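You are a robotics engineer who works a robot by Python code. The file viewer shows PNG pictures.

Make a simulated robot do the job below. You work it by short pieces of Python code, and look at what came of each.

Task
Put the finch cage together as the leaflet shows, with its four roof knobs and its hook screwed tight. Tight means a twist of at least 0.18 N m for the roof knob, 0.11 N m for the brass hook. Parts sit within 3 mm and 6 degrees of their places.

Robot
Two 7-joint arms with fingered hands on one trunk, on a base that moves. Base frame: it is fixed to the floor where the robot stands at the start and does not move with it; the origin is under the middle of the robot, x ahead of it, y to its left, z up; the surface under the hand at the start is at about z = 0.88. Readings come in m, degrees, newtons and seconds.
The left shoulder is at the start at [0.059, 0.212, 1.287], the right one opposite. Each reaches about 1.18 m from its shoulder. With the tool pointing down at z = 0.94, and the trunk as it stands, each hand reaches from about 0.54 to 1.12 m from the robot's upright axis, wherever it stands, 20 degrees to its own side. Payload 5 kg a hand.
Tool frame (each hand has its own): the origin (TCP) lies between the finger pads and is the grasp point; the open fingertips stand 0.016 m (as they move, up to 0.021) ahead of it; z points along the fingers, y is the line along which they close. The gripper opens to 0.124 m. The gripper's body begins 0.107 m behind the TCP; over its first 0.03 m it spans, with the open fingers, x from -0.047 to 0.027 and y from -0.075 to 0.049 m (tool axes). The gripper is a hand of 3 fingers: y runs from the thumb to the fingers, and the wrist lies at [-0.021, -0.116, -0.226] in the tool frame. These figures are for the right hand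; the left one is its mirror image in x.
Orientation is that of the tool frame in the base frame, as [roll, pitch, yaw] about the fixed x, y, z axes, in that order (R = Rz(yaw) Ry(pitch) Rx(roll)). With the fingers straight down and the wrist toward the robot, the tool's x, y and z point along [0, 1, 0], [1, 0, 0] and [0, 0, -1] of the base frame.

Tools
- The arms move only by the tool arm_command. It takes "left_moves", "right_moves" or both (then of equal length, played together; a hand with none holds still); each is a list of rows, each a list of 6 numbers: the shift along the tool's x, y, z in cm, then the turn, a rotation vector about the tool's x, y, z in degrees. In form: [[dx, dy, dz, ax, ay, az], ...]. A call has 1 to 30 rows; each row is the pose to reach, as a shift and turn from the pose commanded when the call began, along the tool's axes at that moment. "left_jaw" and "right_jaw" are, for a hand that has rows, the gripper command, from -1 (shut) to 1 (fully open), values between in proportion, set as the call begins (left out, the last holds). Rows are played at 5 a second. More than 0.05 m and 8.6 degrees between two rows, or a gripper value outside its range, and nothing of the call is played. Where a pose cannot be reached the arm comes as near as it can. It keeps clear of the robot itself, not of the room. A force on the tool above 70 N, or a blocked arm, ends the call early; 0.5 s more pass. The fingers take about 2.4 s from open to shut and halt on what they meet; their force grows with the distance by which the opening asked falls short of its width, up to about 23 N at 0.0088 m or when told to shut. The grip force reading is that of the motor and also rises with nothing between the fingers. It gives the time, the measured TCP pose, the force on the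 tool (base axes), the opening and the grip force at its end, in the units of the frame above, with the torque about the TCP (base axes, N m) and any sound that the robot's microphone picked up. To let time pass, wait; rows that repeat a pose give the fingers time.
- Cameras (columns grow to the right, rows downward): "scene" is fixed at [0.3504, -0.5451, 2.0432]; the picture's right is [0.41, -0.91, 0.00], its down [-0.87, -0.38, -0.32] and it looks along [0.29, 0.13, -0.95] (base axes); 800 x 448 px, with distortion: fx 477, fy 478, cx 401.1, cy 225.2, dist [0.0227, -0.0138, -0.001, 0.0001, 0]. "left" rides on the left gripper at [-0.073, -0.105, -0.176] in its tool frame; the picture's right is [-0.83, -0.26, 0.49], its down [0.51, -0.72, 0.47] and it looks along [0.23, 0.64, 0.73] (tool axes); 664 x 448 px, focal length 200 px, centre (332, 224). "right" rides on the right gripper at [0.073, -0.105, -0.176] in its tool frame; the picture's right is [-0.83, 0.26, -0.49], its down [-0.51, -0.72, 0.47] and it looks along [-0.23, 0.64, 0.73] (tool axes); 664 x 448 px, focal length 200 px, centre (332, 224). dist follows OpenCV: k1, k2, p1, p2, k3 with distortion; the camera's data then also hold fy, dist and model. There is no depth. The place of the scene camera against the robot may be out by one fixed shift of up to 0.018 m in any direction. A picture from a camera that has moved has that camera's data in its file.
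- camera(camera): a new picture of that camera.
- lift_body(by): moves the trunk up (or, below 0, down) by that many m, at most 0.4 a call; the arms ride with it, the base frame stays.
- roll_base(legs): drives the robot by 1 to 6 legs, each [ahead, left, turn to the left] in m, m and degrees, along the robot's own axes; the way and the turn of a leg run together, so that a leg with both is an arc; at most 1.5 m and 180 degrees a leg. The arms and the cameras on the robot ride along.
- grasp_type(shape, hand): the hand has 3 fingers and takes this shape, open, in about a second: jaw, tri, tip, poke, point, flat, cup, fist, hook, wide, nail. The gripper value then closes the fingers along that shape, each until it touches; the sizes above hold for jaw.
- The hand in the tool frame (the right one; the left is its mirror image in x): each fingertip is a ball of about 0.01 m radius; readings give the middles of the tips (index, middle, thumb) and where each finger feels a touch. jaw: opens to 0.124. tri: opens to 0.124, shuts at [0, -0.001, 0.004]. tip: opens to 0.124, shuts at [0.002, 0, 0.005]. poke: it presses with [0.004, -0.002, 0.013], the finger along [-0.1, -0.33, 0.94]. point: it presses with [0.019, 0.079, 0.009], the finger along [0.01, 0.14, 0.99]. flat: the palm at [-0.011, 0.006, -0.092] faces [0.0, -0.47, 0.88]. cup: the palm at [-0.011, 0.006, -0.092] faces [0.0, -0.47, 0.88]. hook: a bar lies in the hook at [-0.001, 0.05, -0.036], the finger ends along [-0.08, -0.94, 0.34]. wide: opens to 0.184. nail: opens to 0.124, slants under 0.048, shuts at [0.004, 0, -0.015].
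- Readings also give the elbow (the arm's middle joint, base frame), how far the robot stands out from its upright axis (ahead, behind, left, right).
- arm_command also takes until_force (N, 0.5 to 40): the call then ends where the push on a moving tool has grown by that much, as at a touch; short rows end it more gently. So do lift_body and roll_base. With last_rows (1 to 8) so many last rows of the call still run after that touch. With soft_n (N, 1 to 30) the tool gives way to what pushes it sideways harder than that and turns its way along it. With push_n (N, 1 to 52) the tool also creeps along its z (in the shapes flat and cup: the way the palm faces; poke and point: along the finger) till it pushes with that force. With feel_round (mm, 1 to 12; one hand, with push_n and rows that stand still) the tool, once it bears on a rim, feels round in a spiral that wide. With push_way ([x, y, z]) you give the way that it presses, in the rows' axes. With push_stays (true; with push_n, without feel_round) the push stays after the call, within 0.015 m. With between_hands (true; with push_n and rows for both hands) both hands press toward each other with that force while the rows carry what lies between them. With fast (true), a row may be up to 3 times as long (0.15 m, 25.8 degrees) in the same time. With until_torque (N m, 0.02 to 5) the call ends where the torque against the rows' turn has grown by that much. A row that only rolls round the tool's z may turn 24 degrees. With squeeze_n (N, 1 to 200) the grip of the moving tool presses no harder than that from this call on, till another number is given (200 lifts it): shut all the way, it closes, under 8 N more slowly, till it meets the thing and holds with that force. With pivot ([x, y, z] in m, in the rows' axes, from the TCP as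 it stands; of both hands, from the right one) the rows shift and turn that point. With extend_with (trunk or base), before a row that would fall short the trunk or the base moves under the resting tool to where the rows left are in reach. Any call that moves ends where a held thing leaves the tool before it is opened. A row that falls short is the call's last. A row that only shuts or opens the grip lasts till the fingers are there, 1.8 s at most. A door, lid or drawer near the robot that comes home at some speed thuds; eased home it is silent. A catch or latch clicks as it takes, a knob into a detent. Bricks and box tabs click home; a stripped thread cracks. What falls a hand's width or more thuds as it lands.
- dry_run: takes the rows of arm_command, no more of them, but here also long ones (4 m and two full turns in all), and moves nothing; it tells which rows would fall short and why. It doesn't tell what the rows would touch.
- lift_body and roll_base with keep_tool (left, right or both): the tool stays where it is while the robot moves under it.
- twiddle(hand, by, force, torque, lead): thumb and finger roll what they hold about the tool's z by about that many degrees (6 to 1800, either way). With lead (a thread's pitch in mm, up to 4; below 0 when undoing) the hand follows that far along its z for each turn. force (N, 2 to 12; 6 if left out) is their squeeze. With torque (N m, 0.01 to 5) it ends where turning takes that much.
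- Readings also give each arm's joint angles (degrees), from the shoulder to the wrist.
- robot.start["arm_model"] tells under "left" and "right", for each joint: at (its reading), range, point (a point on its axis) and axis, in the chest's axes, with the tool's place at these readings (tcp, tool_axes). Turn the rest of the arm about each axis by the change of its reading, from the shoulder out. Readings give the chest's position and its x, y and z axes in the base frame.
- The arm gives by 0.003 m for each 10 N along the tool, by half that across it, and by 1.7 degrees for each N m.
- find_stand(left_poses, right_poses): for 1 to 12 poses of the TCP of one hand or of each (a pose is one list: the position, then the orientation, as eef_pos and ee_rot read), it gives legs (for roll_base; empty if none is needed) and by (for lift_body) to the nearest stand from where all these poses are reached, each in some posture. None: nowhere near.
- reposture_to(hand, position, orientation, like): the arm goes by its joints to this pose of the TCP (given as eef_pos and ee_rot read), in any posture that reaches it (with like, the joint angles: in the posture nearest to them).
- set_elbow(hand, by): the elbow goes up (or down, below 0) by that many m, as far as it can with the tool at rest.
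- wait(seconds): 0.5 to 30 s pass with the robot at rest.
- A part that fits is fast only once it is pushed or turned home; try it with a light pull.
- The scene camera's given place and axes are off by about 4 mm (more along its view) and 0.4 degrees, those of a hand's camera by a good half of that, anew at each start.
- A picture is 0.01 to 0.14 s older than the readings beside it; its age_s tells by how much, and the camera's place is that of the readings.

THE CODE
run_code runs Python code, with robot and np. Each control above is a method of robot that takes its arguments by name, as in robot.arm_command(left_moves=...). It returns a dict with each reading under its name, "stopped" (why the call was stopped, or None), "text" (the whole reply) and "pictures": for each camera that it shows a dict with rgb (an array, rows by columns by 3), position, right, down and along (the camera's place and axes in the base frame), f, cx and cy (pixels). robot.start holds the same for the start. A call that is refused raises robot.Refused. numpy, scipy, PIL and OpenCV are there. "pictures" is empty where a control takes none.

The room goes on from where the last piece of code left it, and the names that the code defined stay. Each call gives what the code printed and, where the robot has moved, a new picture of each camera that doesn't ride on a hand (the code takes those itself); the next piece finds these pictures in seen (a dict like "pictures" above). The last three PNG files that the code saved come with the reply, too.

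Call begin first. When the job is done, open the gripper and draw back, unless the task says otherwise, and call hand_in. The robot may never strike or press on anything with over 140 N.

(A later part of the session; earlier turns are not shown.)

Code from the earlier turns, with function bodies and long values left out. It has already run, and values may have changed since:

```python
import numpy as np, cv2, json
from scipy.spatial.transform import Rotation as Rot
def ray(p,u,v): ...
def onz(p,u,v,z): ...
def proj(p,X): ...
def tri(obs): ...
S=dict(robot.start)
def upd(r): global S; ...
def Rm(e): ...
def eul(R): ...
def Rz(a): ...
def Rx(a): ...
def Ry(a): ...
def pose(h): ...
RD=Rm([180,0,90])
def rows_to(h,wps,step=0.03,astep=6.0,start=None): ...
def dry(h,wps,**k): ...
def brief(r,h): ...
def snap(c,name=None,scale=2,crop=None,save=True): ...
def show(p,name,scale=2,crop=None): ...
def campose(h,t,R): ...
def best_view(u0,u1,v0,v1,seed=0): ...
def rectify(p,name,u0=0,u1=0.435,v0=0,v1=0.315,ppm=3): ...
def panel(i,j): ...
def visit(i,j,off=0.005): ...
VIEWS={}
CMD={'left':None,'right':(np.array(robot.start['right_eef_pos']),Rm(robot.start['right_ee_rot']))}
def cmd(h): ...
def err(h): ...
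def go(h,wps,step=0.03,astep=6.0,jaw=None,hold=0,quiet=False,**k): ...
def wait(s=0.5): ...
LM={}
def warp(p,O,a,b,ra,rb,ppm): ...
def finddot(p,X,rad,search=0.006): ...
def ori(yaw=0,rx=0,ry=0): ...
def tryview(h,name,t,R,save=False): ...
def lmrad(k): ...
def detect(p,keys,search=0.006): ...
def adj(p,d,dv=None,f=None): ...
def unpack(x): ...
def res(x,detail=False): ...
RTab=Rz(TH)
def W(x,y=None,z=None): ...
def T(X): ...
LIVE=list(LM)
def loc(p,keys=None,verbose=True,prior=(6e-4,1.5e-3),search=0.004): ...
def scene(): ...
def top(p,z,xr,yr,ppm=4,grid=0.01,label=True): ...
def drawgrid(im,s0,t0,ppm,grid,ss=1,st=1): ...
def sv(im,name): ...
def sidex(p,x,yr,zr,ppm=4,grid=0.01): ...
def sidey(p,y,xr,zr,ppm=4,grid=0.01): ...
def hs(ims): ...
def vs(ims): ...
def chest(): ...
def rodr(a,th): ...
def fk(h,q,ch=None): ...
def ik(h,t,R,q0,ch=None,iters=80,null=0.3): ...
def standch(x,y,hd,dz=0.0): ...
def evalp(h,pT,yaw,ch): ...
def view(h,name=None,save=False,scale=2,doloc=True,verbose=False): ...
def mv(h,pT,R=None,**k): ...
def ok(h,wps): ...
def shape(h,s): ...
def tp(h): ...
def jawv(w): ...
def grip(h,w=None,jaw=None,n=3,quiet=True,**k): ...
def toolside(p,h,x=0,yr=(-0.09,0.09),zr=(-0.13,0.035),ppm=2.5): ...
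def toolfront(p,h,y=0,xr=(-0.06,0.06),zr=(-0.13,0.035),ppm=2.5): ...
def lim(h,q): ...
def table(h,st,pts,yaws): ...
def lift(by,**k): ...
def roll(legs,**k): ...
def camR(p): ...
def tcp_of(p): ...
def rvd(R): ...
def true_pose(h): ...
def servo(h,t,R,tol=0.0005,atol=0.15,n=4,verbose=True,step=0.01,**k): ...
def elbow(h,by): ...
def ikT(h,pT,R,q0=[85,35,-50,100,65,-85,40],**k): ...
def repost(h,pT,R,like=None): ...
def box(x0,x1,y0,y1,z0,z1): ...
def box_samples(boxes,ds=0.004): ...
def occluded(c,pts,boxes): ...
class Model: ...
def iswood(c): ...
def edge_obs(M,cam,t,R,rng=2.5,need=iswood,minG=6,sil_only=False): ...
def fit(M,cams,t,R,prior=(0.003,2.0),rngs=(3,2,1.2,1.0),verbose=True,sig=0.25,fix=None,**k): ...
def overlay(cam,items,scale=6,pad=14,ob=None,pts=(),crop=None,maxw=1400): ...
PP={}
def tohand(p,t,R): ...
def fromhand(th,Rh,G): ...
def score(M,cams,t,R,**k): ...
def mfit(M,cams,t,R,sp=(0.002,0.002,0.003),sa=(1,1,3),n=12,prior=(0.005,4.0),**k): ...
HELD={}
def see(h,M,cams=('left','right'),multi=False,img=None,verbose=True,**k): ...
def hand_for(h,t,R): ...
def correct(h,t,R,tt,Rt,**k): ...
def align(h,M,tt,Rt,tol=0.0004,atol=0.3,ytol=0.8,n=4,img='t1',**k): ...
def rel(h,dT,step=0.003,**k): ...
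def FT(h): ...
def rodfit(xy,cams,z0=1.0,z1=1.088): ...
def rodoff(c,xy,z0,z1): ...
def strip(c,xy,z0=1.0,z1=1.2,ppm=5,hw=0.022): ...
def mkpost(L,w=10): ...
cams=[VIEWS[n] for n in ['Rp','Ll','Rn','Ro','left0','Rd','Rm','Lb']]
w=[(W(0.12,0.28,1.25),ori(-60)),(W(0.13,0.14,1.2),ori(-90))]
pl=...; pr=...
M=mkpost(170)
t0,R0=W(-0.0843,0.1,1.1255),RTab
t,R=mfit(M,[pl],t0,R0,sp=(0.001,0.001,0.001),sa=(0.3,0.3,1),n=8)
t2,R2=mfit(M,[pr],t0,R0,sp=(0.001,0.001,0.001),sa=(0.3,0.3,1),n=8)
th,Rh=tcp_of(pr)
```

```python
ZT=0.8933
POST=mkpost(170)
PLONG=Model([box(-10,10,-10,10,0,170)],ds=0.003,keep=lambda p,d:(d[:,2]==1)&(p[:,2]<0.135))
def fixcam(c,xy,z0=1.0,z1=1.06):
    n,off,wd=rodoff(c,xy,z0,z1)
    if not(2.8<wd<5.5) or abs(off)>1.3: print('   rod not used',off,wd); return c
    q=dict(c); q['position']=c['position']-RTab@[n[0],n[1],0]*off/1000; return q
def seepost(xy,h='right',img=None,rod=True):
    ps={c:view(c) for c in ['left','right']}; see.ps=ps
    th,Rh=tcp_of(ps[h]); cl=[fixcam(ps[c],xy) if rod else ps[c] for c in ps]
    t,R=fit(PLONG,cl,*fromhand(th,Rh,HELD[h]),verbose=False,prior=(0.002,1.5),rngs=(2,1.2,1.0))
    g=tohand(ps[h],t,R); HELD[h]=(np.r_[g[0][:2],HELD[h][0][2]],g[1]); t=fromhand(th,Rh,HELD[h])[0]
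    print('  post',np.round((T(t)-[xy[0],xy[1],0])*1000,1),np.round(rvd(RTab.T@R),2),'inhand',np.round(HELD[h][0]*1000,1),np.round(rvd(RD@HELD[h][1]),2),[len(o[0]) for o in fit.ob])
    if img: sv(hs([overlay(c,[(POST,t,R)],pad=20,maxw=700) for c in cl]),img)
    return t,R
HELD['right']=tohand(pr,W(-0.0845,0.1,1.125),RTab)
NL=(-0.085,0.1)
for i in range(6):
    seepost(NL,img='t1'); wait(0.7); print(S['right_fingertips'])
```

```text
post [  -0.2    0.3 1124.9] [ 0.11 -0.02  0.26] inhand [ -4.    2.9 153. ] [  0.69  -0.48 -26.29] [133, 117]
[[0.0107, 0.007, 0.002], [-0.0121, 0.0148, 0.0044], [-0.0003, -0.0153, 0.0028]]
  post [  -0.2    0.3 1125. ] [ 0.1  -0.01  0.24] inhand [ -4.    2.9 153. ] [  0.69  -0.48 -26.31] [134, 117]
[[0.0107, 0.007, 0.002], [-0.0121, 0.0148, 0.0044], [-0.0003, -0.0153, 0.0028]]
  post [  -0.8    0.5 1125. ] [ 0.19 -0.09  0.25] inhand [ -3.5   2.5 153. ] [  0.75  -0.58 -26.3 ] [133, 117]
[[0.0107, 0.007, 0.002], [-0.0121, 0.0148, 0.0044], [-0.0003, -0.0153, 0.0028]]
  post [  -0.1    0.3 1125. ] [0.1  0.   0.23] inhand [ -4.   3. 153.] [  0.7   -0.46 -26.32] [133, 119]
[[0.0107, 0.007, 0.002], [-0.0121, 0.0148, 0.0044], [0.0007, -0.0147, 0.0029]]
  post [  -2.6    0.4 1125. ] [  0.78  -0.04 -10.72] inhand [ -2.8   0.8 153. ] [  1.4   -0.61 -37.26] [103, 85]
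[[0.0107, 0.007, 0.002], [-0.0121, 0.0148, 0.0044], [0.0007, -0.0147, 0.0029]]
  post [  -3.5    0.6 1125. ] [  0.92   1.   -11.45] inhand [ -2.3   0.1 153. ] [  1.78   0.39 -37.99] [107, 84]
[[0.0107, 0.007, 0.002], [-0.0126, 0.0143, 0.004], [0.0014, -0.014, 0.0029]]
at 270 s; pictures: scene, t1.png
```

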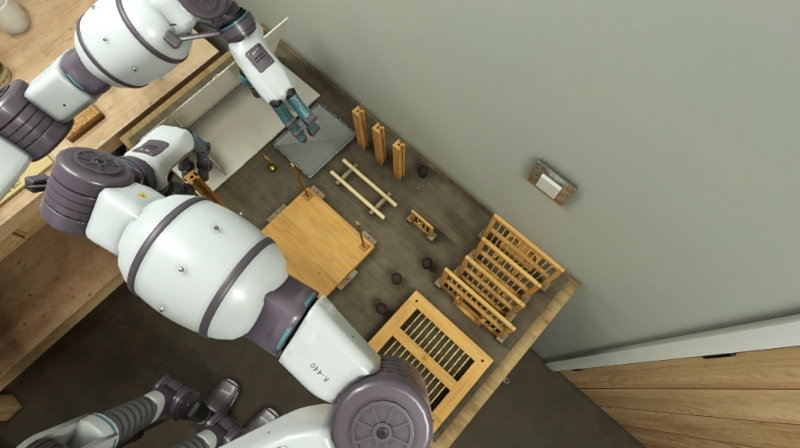

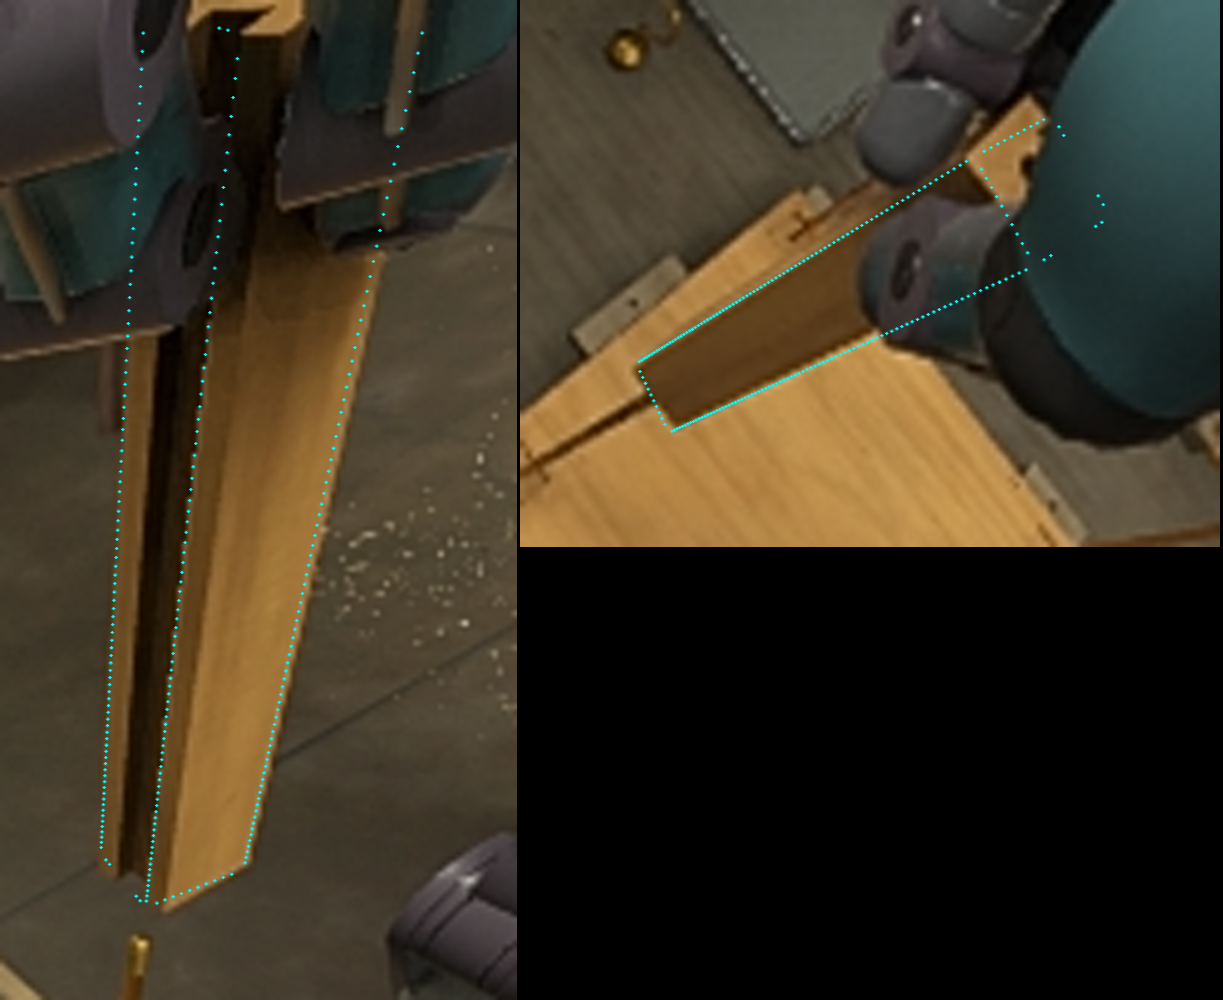

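```python
pb=[box(-10,6,-6,10,0,170),box(6,10,4,10,0,170),box(6,10,-10,-4,0,170),box(4,6,-10,-6,0,170),box(-10,-4,-10,-6,0,170)]
POST=Model(pb,ds=0.002)
PLONG=Model(pb,ds=0.003,keep=lambda p,d:(d[:,2]==1)&(p[:,2]<0.135))
print(np.unique((PLONG.p[:,:2]*1000).round(1),axis=0))
def seepost(xy,h='right',img=None,rod=True,n=6):
    ps={c:view(c) for c in ['left','right']}; see.ps=ps
    th,Rh=tcp_of(ps[h]); cl=[fixcam(ps[c],xy) if rod else ps[c] for c in ps]
    t0,R0=fromhand(th,Rh,HELD[h]); rng=np.random.default_rng(1); best=None
    for i in range(n):
        t,R=fit(PLONG,cl,t0+R0@(rng.normal(0,1,3)*[.001,.001,0]*(i>0)),R0@Rot.from_rotvec(np.radians(rng.normal(0,1,3)*[.3,.3,3]*(i>0))).as_matrix(),verbose=False,prior=(0.002,1.5),rngs=(2,1.2,1.0))
        s=score(PLONG,cl,t,R)
        if best is None or s>best[0]: best=(s,t,R)
    s,t,R=best
    g=tohand(ps[h],t,R); HELD[h]=(np.r_[g[0][:2],HELD[h][0][2]],g[1]); t=fromhand(th,Rh,HELD[h])[0]
    print('  post',np.round((T(t)-[xy[0],xy[1],0])*1000,1),np.round(rvd(RTab.T@R),2),'inhand',np.round(HELD[h][0]*1000,1),np.round(rvd(RD@HELD[h][1]),2),round(s))
    if img: sv(hs([overlay(c,[(POST,t,R)],pad=20,maxw=700) for c in cl]),img)
    return t,R
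def alignpost(xy,yaw,z,h='right',tol=0.00035,n=6,ytol=2.0,gain=0.8):
    tt=W(xy[0],xy[1],z);Rt=RTab@Rz(yaw)
    for i in range(n+1):
        t,R=seepost(xy,h,img='t1'); e=T(tt)-T(t); ea=rvd(Rt@R.T)@RTab
        if (np.linalg.norm(e[:2])<tol and abs(e[2])<0.0015 and np.linalg.norm(ea[:2])<0.45 and abs(ea[2])<ytol): return True
        if i==n: return False
        if np.linalg.norm(ea[:2])<0.45 and abs(ea[2])<ytol: rel(h,e*(gain if np.linalg.norm(e)<0.003 else 1),hold=2,quiet=True)
        else: correct(h,t,R,tt,Rt)
HELD['right']=tohand(pr,W(-0.0845,0.1,1.125),RTab)
if alignpost(NL,0,1.099):
    r=rel('right',(0,0,-0.014),step=0.002,until_force=3,hold=2); seepost(NL,img='t2')
```

```text
[[-10. -10.]
 [-10.  10.]
 [ -4. -10.]
 [  4. -10.]
 [ 10. -10.]
 [ 10.  -4.]
 [ 10.   4.]
 [ 10.  10.]]
  post [  -2.6    1.7 1125. ] [ 0.63  0.77 -0.04] inhand [ -1.6   1.4 153. ] [  1.38   0.17 -26.58] 236
  post [   0.3    2.6 1099.3] [0.94 0.07 0.47] inhand [ -1.5   2.8 153. ] [  1.68   0.12 -26.04] 258
  post [  -0.3    0.2 1099.1] [-0.05 -0.28  0.39] inhand [ -1.1   2.3 153. ] [  1.75   0.01 -26.12] 251
t=281.6 stop=stopped in row 4 (right hand): the force on the tool changed by as much as was asked; the commanded pose now lies on the row's line, as far along as the tool got pos=[0.4977, -0.0713, 1.2478] rot=[-179.8, 1.9, 98.0] F=[-1.2, 1.1, -0.9] T=[0.02, 0.0, -0.01] w=0.0102 gf=23.3
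   > right_touch: [[0.0035, 0.0027, 0.0017], [-0.0108, 0.0107, 0.0043], [-0.0038, -0.0079, 0.003]]
   > right joints allow a turn about the tool's z of: [140.0, -230.0]
   > stopped in row 4 (right hand): the force on the tool changed by as much as was asked; the commanded pose now lies on the row's line, as far along as the tool got
   err [-0.1  0.3  9.7] [ 0.41 -0.2   0.44]
  post [   1.3   -0.6 1095.4] [-0.37 -0.84  0.86] inhand [ -2.2   3.  153. ] [  1.31  -0.55 -25.62] 247
at 282 s; pictures: scene, t1.png, t2.png
```

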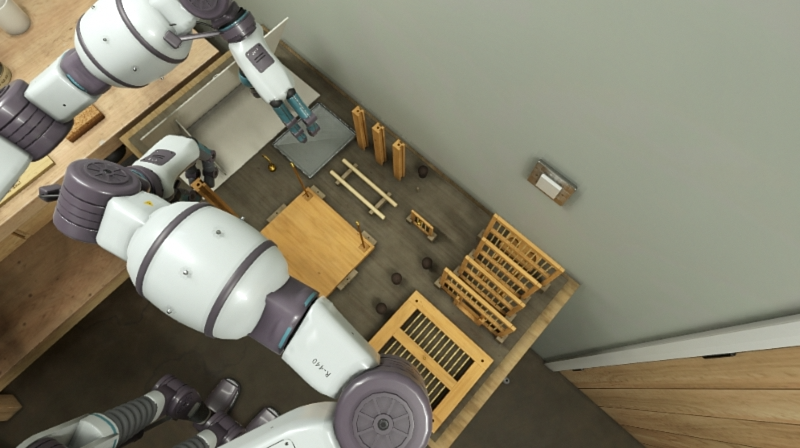

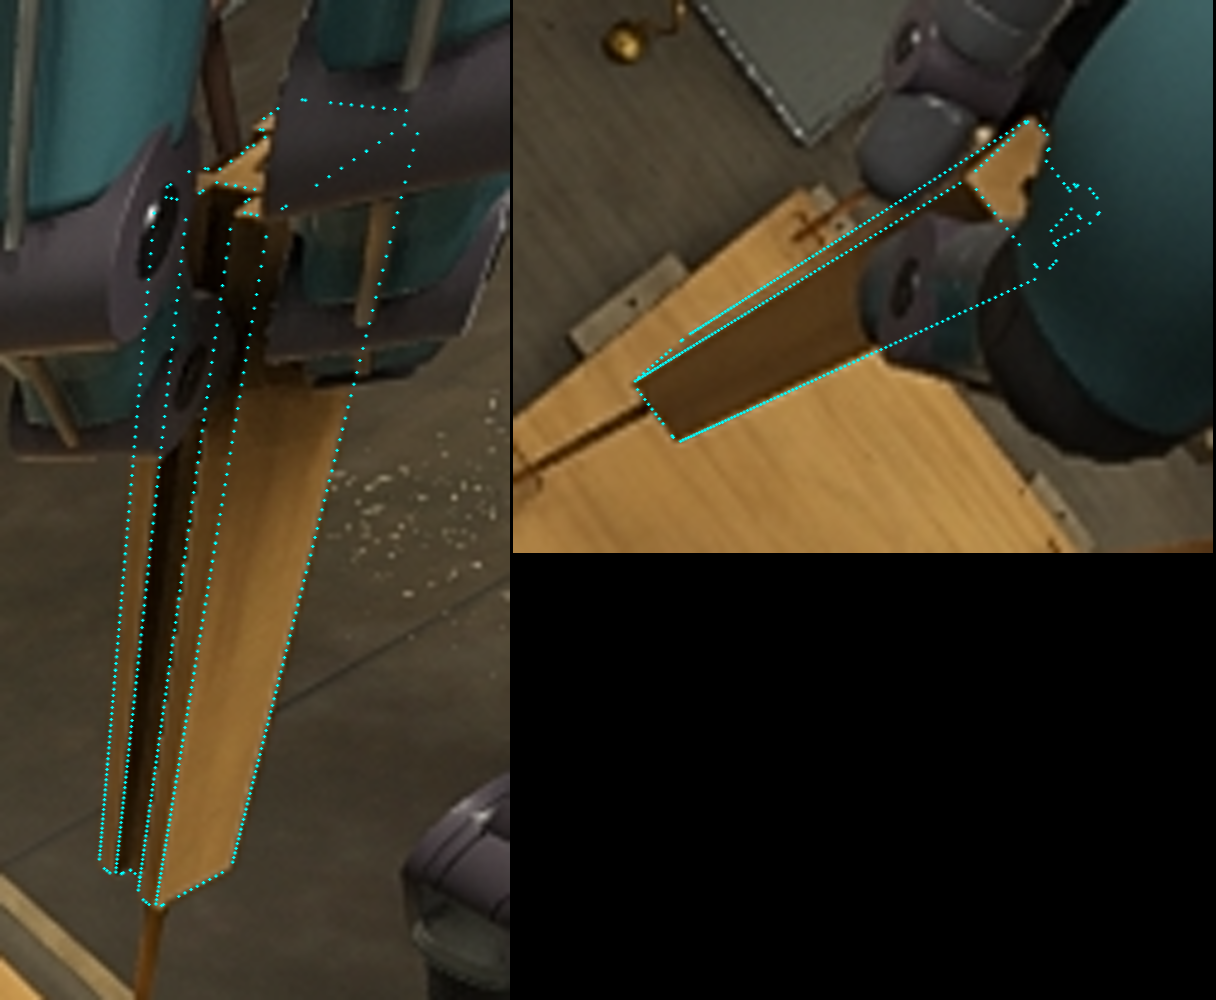

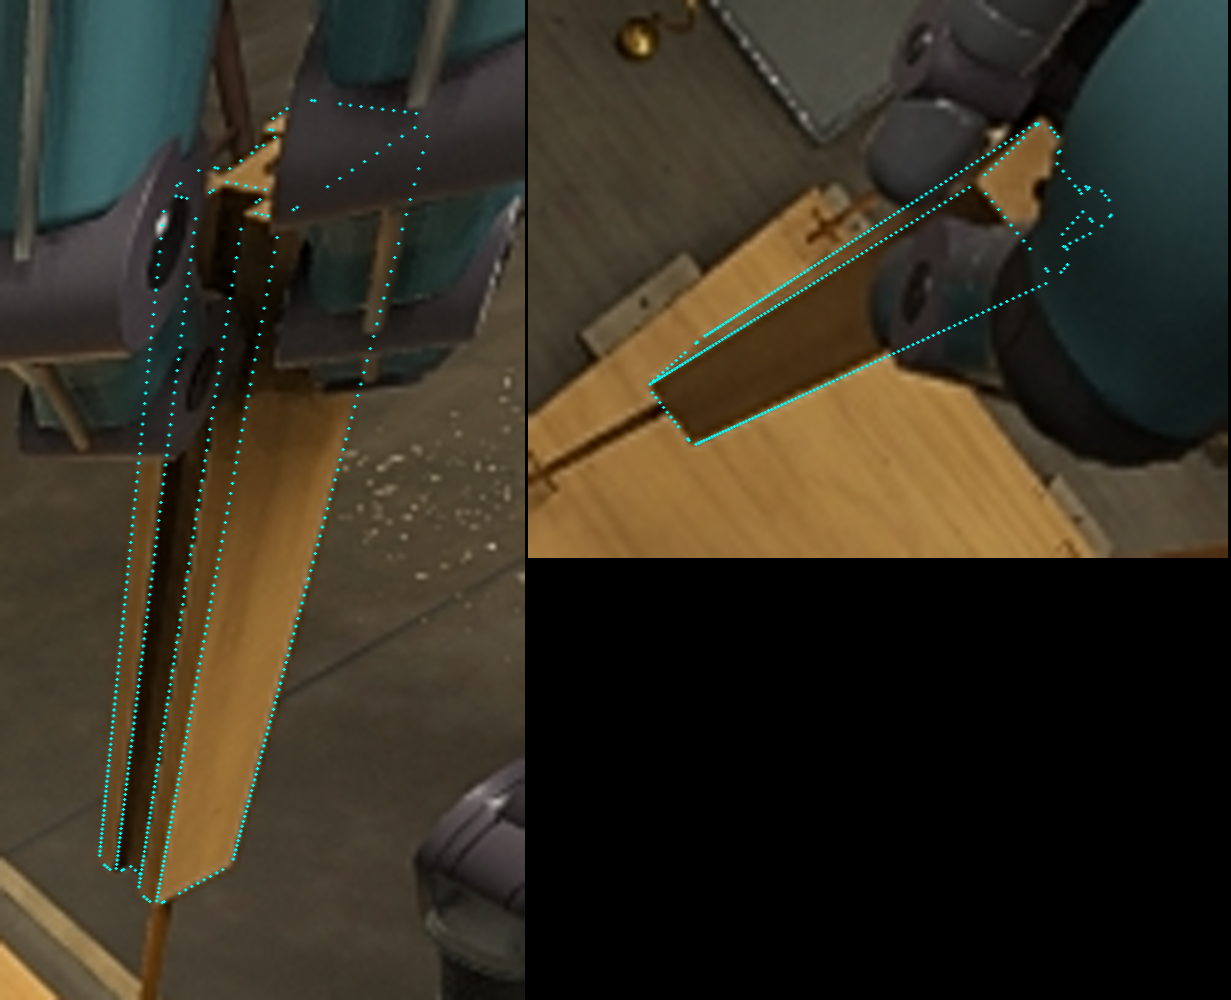

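```python
def spiral(h,c=(0,0),r1=0.002,turns=2.5,n=26,push=2,r0=0.0,**k):
    tc,Rc=cmd(h); rows=[]
    for i in range(n+3):
        s=i/(n-1); a=2*np.pi*turns*s; r=(r0+(r1-r0)*s) if i<n else 0
        d=RTab@np.array([c[0]+r*np.cos(a),c[1]+r*np.sin(a),0]); rows.append([float(x) for x in Rc.T@d*100]+[0,0,0])
    z0=pose(h)[0][2]
    r=upd(robot.arm_command(**{h+'_moves':rows},push_n=push,push_way=[float(x) for x in Rc.T@[0,0,-1]],**k)); CMD[h]=None; brief(r,h)
    print('  sank',round((z0-pose(h)[0][2])*1000,1)); return r
spiral('right',(-0.0013,0.0006),0.0018)
seepost(NL,img='t1')
```

```text
t=290.1 stop=None pos=[0.4977, -0.0701, 1.2295] rot=[-179.8, 1.9, 98.0] F=[-0.3, 0.1, 0.5] T=[-0.03, -0.02, -0.02] w=0.0112 gf=22.8
   > left_mean force: [0.25, -0.05, -0.15]
   > right_mean force: [-0.32, -0.15, -0.04]
   > right_touch: [[0.0045, 0.004, 0.002], [-0.0089, 0.011, 0.0037], [-0.0027, -0.0073, 0.0028]]
   > right joints allow a turn about the tool's z of: [140.0, -240.0]
  sank 18.3
  post [   0.     0.7 1076.8] [-0.04 -0.82  2.66] inhand [ -0.9   3.3 153. ] [  1.59  -0.66 -23.88] 254
at 291 s; pictures: scene, t1.png
```

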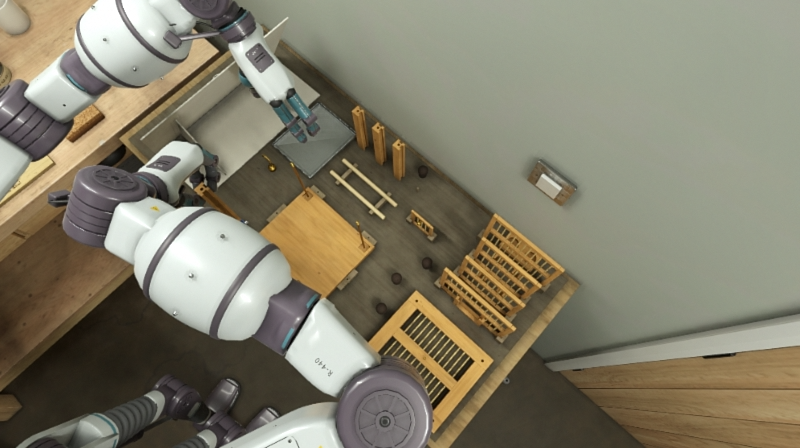

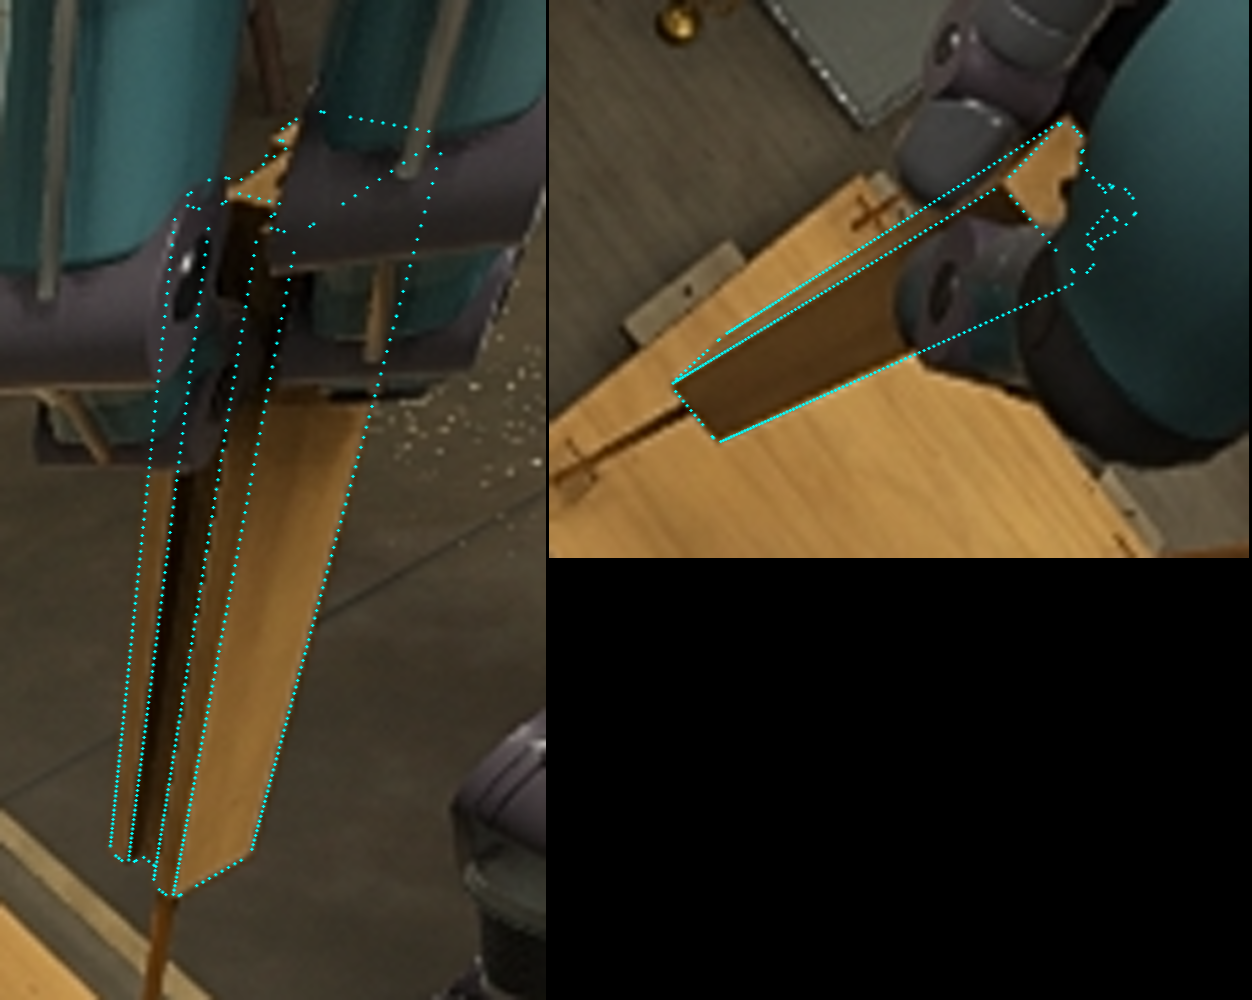

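```python
def downpost(xy,yaw,zs,h='right',F=4):
    Rt=RTab@Rz(yaw)
    for z in zs:
        t,R=seepost(xy,h,rod=False,img='t1')
        correct(h,t,R,W(xy[0],xy[1],t[2]),Rt)
        r=rel(h,(0,0,z-t[2]),step=0.004,until_force=F,hold=2,quiet=True); print('  z',z,'F',FT(h),r[h+'_ft_torque'])
        if r['stopped']: return False
    return True
print(downpost(NL,0,[1.03,0.97,0.915]))
seepost(NL,rod=False,img='t1')
```

```text
post [   0.2    0.5 1076.8] [-0.08 -0.77  2.75] inhand [ -1.1   3.3 153. ] [  1.57  -0.61 -23.79] 256
  z 1.03 F [-0.5  0.1  0. ] [0.01, 0.01, 0.01]
  post [   0.1   -0.6 1029.4] [-0.09 -0.1  -1.28] inhand [ -1.1   4.4 153. ] [  1.67  -0.88 -24.77] 253
  z 0.97 F [ 0.9 -0.2 -0.2] [-0.02, -0.03, -0.02]
  post [  0.2  -0.3 970.9] [-0.24 -0.25 -1.22] inhand [ -1.6   4.6 153. ] [  1.46  -0.96 -25.72] 223
  z 0.915 F [ 0.2 -0.  -0.4] [-0.03, -0.03, 0.01]
True
  post [ -0.4  -1.  914.8] [-0.44  0.46  0.75] inhand [ -2.4   3.5 153. ] [  1.04  -0.33 -25.28] 197
at 311 s; pictures: scene, t1.png
```

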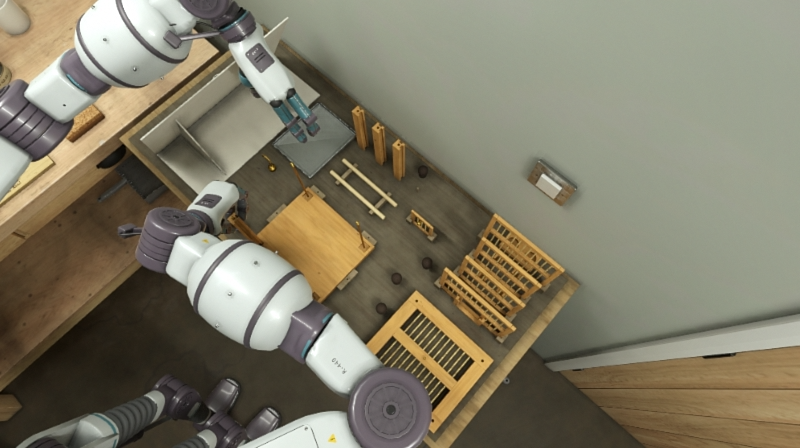

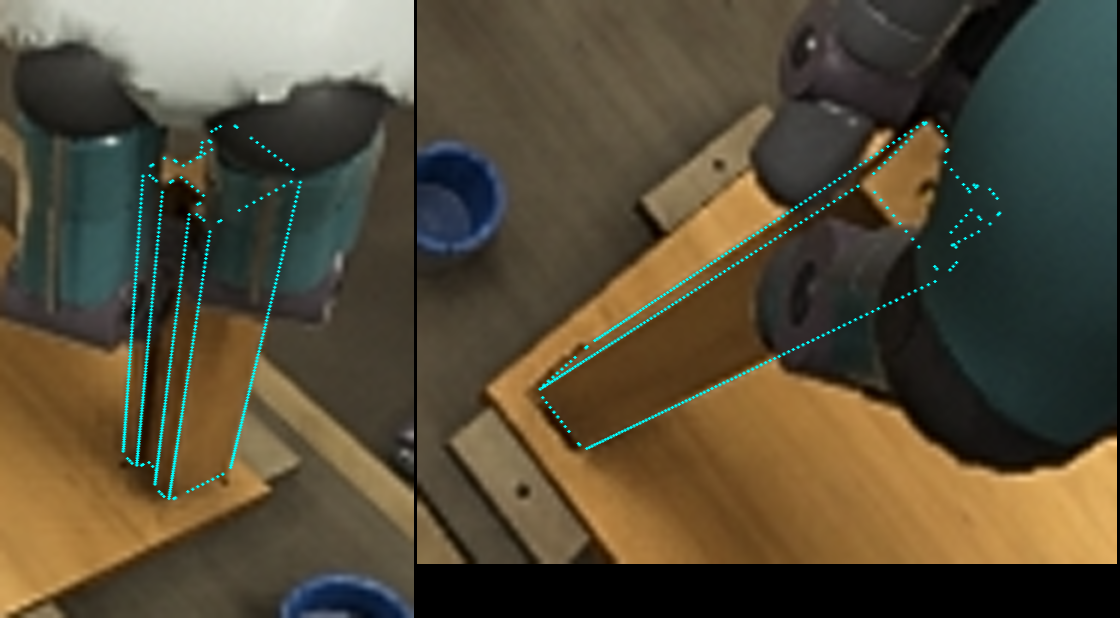

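```python
print(downpost(NL,0,[0.897],F=3))
seepost(NL,rod=False,img='t1')
```

```text
post [ -0.4  -1.  914.7] [-0.45  0.49  0.8 ] inhand [ -2.4   3.4 153. ] [  1.03  -0.31 -25.22] 187
t=316.6 stop=stopped in row 4 (right hand): the force on the tool changed by as much as was asked; the commanded pose now lies on the row's line, as far along as the tool got pos=[0.4983, -0.0727, 1.0604] rot=[-179.6, 0.9, 96.8] F=[0.4, -0.5, 0.5] T=[-0.01, -0.02, -0.01] w=0.0105 gf=23.2
   > right_touch: [[0.0051, 0.0038, 0.0025], [-0.0102, 0.011, 0.0038], [-0.0026, -0.0079, 0.003]]
   > right joints allow a turn about the tool's z of: [90.0, -240.0]
   > stopped in row 4 (right hand): the force on the tool changed by as much as was asked; the commanded pose now lies on the row's line, as far along as the tool got
   err [-0.8 -1.3 10.6] [-0.03 -0.01 -0.16]
  z 0.897 F [ 0.5 -0.3  0.5] [-0.01, -0.02, -0.01]
False
  post [ -0.5   0.  908.3] [ 0.22  0.   -0.26] inhand [ -2.   3. 153.] [  1.18  -0.28 -25.58] 183
at 317 s; pictures: scene, t1.png
```

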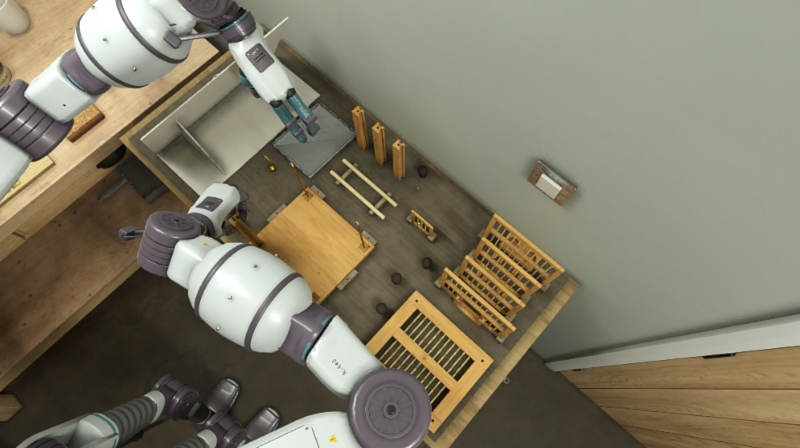

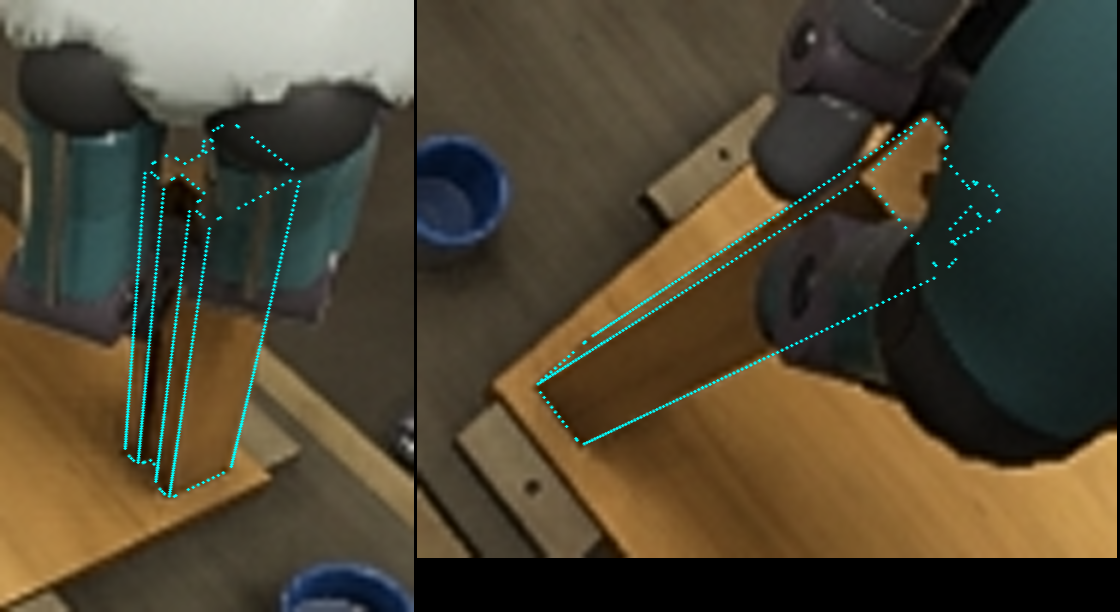

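```python
def spiral(h,c=(0,0),r1=0.002,turns=2.5,n=26,push=2,r0=0.0,yaw=0,ycyc=1.5,**k):
    tc,Rc=cmd(h); rows=[]
    for i in range(n+3):
        s=i/(n-1); a=2*np.pi*turns*s; r=(r0+(r1-r0)*s) if i<n else 0
        d=RTab@np.array([c[0]+r*np.cos(a),c[1]+r*np.sin(a),0]); y=yaw*np.sin(2*np.pi*ycyc*s) if i<n else 0
        rows.append([float(x) for x in Rc.T@d*100]+[float(x) for x in Rc.T@[0,0,y]])
    z0=pose(h)[0][2]
    r=upd(robot.arm_command(**{h+'_moves':rows},push_n=push,push_way=[float(x) for x in Rc.T@[0,0,-1]],**k)); CMD[h]=None; brief(r,h)
    print('  sank',round((z0-pose(h)[0][2])*1000,1)); return r
spiral('right',(0.0004,0),0.0012,yaw=2)
seepost(NL,rod=False,img='t1')
```

```text
t=325.1 stop=None pos=[0.4976, -0.0724, 1.0566] rot=[-179.8, 1.1, 97.0] F=[-0.1, -0.1, 1.8] T=[-0.01, 0.01, -0.01] w=0.0106 gf=22.8
   > left_mean force: [0.35, 0.02, -0.27]
   > right_mean force: [0.92, -0.1, 1.98]
   > right_touch: [[0.0041, 0.0038, 0.0026], [-0.01, 0.0108, 0.0044], [-0.0015, -0.008, 0.003]]
   > right joints allow a turn about the tool's z of: [90.0, -240.0]
  sank 3.8
  post [ -0.1   0.1 903.8] [0.17 0.06 0.53] inhand [ -1.6   2.4 153. ] [  1.39  -0.11 -24.92] 182
at 325 s; pictures: scene, t1.png
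```

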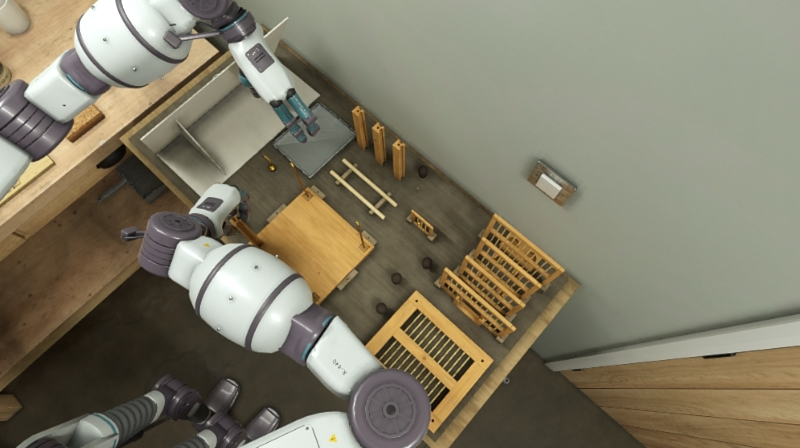

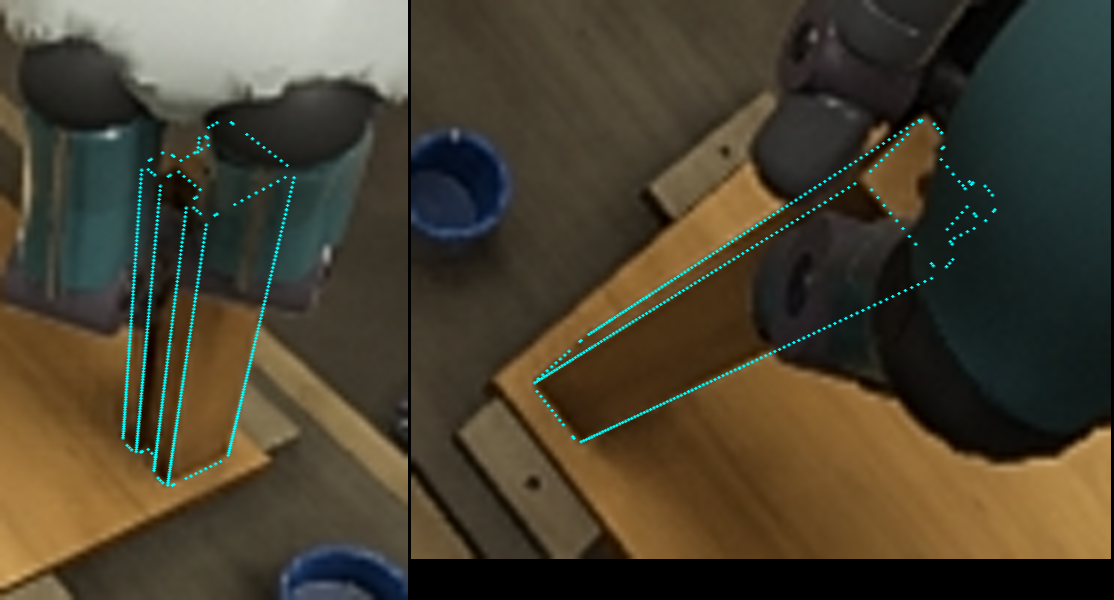

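```python
def press(h,F,n=8,**k):
    Rc=cmd(h)[1]; z0=pose(h)[0][2]
    r=upd(robot.arm_command(**{h+'_moves':[[0]*6]*n},push_n=F,push_way=[float(x) for x in Rc.T@[0,0,-1]],**k)); CMD[h]=None; brief(r,h); print('  sank',round((z0-pose(h)[0][2])*1000,1)); return r
press('right',7)
grip('right',0.05,n=5,quiet=False)
rel('right',(0,0,0.075),step=0.015,quiet=True,hold=1)
pl=view('left');pr=view('right',save=True)
t,R=fit(POST,[pl,pr],W(*NL,0.9033),RTab); print(T(t),rvd(RTab.T@R))
sv(hs([overlay(c,[(POST,t,R)],pad=20,maxw=700) for c in [pl,pr]]),'t1')
```

```text
t=329.2 stop=None pos=[0.4988, -0.0731, 1.0564] rot=[-179.9, 1.2, 97.0] F=[0.2, -0.1, 5.9] T=[-0.03, -0.07, 0.0] w=0.0119 gf=23.0
   > left_mean force: [-0.32, 0.06, -0.23]
   > right_mean force: [-0.26, -0.07, 5.8]
   > right_touch: [[0.0041, 0.0042, 0.0021], [-0.0097, 0.0115, 0.004], [-0.0019, -0.0083, 0.0033]]
   > right joints allow a turn about the tool's z of: [90.0, -240.0]
  sank 0.2
t=332.3 stop=None pos=[0.4987, -0.0731, 1.0565] rot=[-179.8, 1.1, 97.0] F=[0.2, -0.2, 0.5] T=[-0.01, 0.02, 0.03] w=0.0494 gf=0.0
   > left_mean force: [0.13, 0.16, -0.14]
   > right_mean force: [0.31, 0.06, 0.31]
   > right joints allow a turn about the tool's z of: [90.0, -240.0]
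  fit n [420, 310] med 0.11 d [ 0.1 -0.2 -0.1] [-0.01  0.02  2.94] sd [0.09 0.07 0.2 ] [0.03 0.05 0.15]
[-0.0849  0.0998  0.9032] [-0.0099  0.0231  2.9386]
at 334 s; pictures: scene, right.png, t1.png
```

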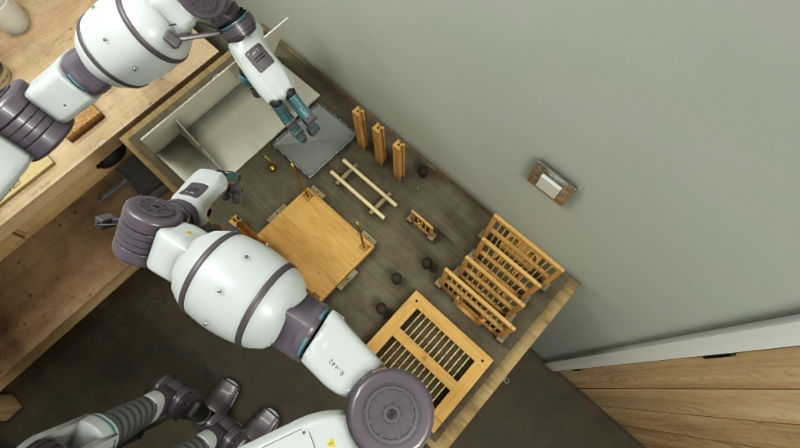

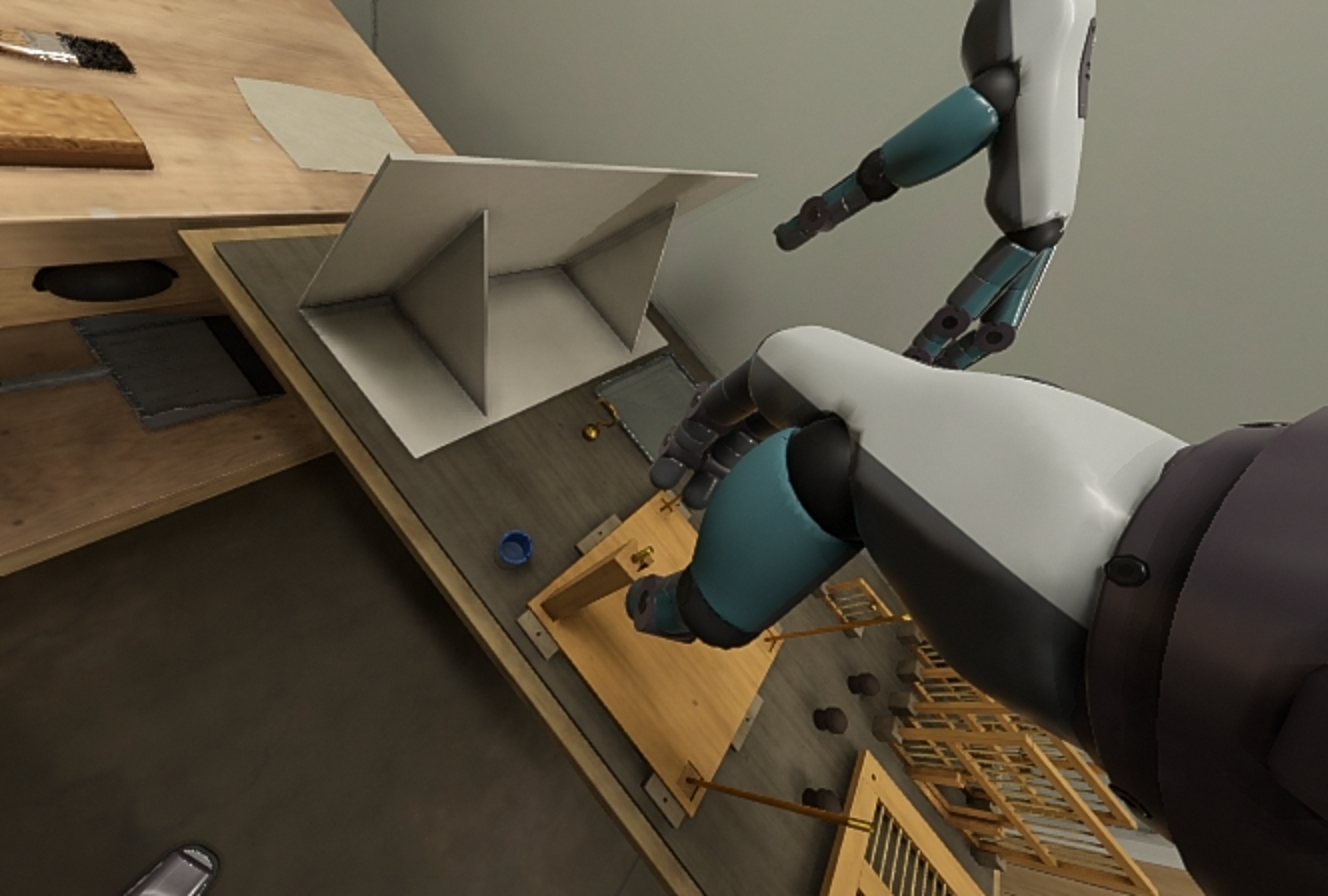

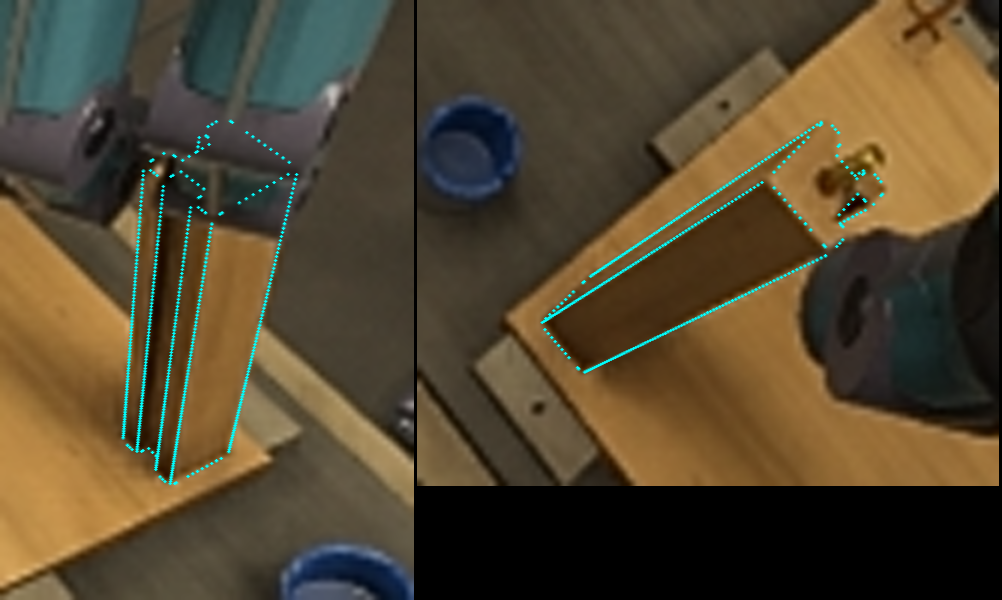

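```python
def path(h,pts,**k):
    w=[(W(p),R) for p,R in pts]
    if not ok(h,w): raise RuntimeError('unreachable')
    k.setdefault('hold',2); k.setdefault('quiet',True)
    rows=rows_to(h,w,k.get('step',0.03),k.get('astep',6),start=cmd(h))
    if len(rows)+k['hold']<=30: return go(h,w,**k)
    for i,x in enumerate(w):
        n=len(rows_to(h,[x],k.get('step',0.03),k.get('astep',6),start=cmd(h)))
        m=int(np.ceil(n/26)); p0,R0=cmd(h); R1=x[1] if x[1] is not None else R0; rv=Rot.from_matrix(R0.T@R1).as_rotvec()
        for j in range(1,m+1):
            r=go(h,[(p0+(x[0]-p0)*j/m,R0@Rot.from_rotvec(rv*j/m).as_matrix())],**{**k,'hold':k['hold'] if (i==len(w)-1 and j==m) else 0})
            if r['stopped']: return r
    return r
def st(h): print(h,tp(h),'elbow',T(S[h+'_elbow']).round(2),S[h+'_joint angles'],'w',S[h+'_gripper_width'])
path('left',[((0.08,0.3,1.28),ori(-30))]); st('left')
path('right',[((-0.05,0.05,1.18),ori(20)),((0.15,-0.03,1.18),ori(0))]); st('right')
shape('right','tip'); grip('right',0.036,n=5); print(S['right_fingertips'])
def pickpost(k,yaw,h='right'):
    c=T(PP[k][0]); ft=np.array(S[h+'_fingertips']); mid=(ft[0]+ft[2])/2; mid[2]=0
    R=ori(yaw); tg=W(c[0],c[1],1.0555)-R@mid
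    path(h,[(T(tg)+[0,0,0.06],R)]); go(h,[(tg,R)],step=0.01,hold=2,quiet=True)
    servo(h,tg,R,n=2,atol=0.3); LIVE.remove(k)
    grip(h,0.026); grip(h,jaw=-1,n=10,quiet=False); print(S[h+'_fingertips'])
    p=view(h); t,R=fit(POST,[p],W(c[0],c[1],ZT),RTab,prior=(0.0007,1.0)); print(T(t),rvd(RTab.T@R)); sv(overlay(p,[(POST,t,R)],pad=30),'t1')
    HELD[h]=tohand(p,np.r_[t[:2],ZT],R); print(HELD[h][0])
pickpost('P3',0)
```

```text
left [0.0764 0.301  1.2794] elbow [-0.33  0.58  1.28] [87.2, 43.5, -48.6, 98.0, 76.8, -84.5, 6.5] w 0.1177
right [ 0.1501 -0.0305  1.1752] elbow [-0.15 -0.45  1.35] [100.9, 45.6, -81.6, 105.4, 55.9, -84.0, 69.6] w 0.0494
[[0.0015, 0.0262, 0.0052], [-0.013, -0.0041, -0.0562], [-0.0002, -0.0286, 0.0028]]
  servo 0 3 [3.1 2.2 5.8] [-0.02 -0.19  0.38]
  servo 1 3 [-0.2  0.2  0. ] [ 0.03 -0.24 -0.14]
t=356.2 stop=None pos=[0.8144, -0.321, 1.0557] rot=[-179.8, 0.0, 71.6] F=[-0.4, -1.1, -0.2] T=[0.03, -0.02, -0.01] w=0.0138 gf=23.2
   > left_mean force: [-0.04, -0.01, 0.1]
   > right_mean force: [0.26, 0.21, 0.01]
   > right_touch: [[0.0022, 0.0107, 0.0024], -, [0.0011, -0.0071, 0.0036]]
   > right joints allow a turn about the tool's z of: [110.0, -110.0]
[[0.0051, 0.0136, 0.0049], [-0.0132, -0.003, -0.0709], [0.0008, -0.0148, 0.0025]]
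  fit n [289] med 0.05 d [-0.3 -0.6  1.2] [-0.7   1.44 -2.2 ] sd [0.21 0.17 0.57] [0.07 0.12 0.21]
[ 0.287  -0.0307  0.8945] [-0.7014  1.4358 -2.1972]
[ 0.0001 -0.0009  0.1619]
at 356 s; pictures: scene, t1.png
```

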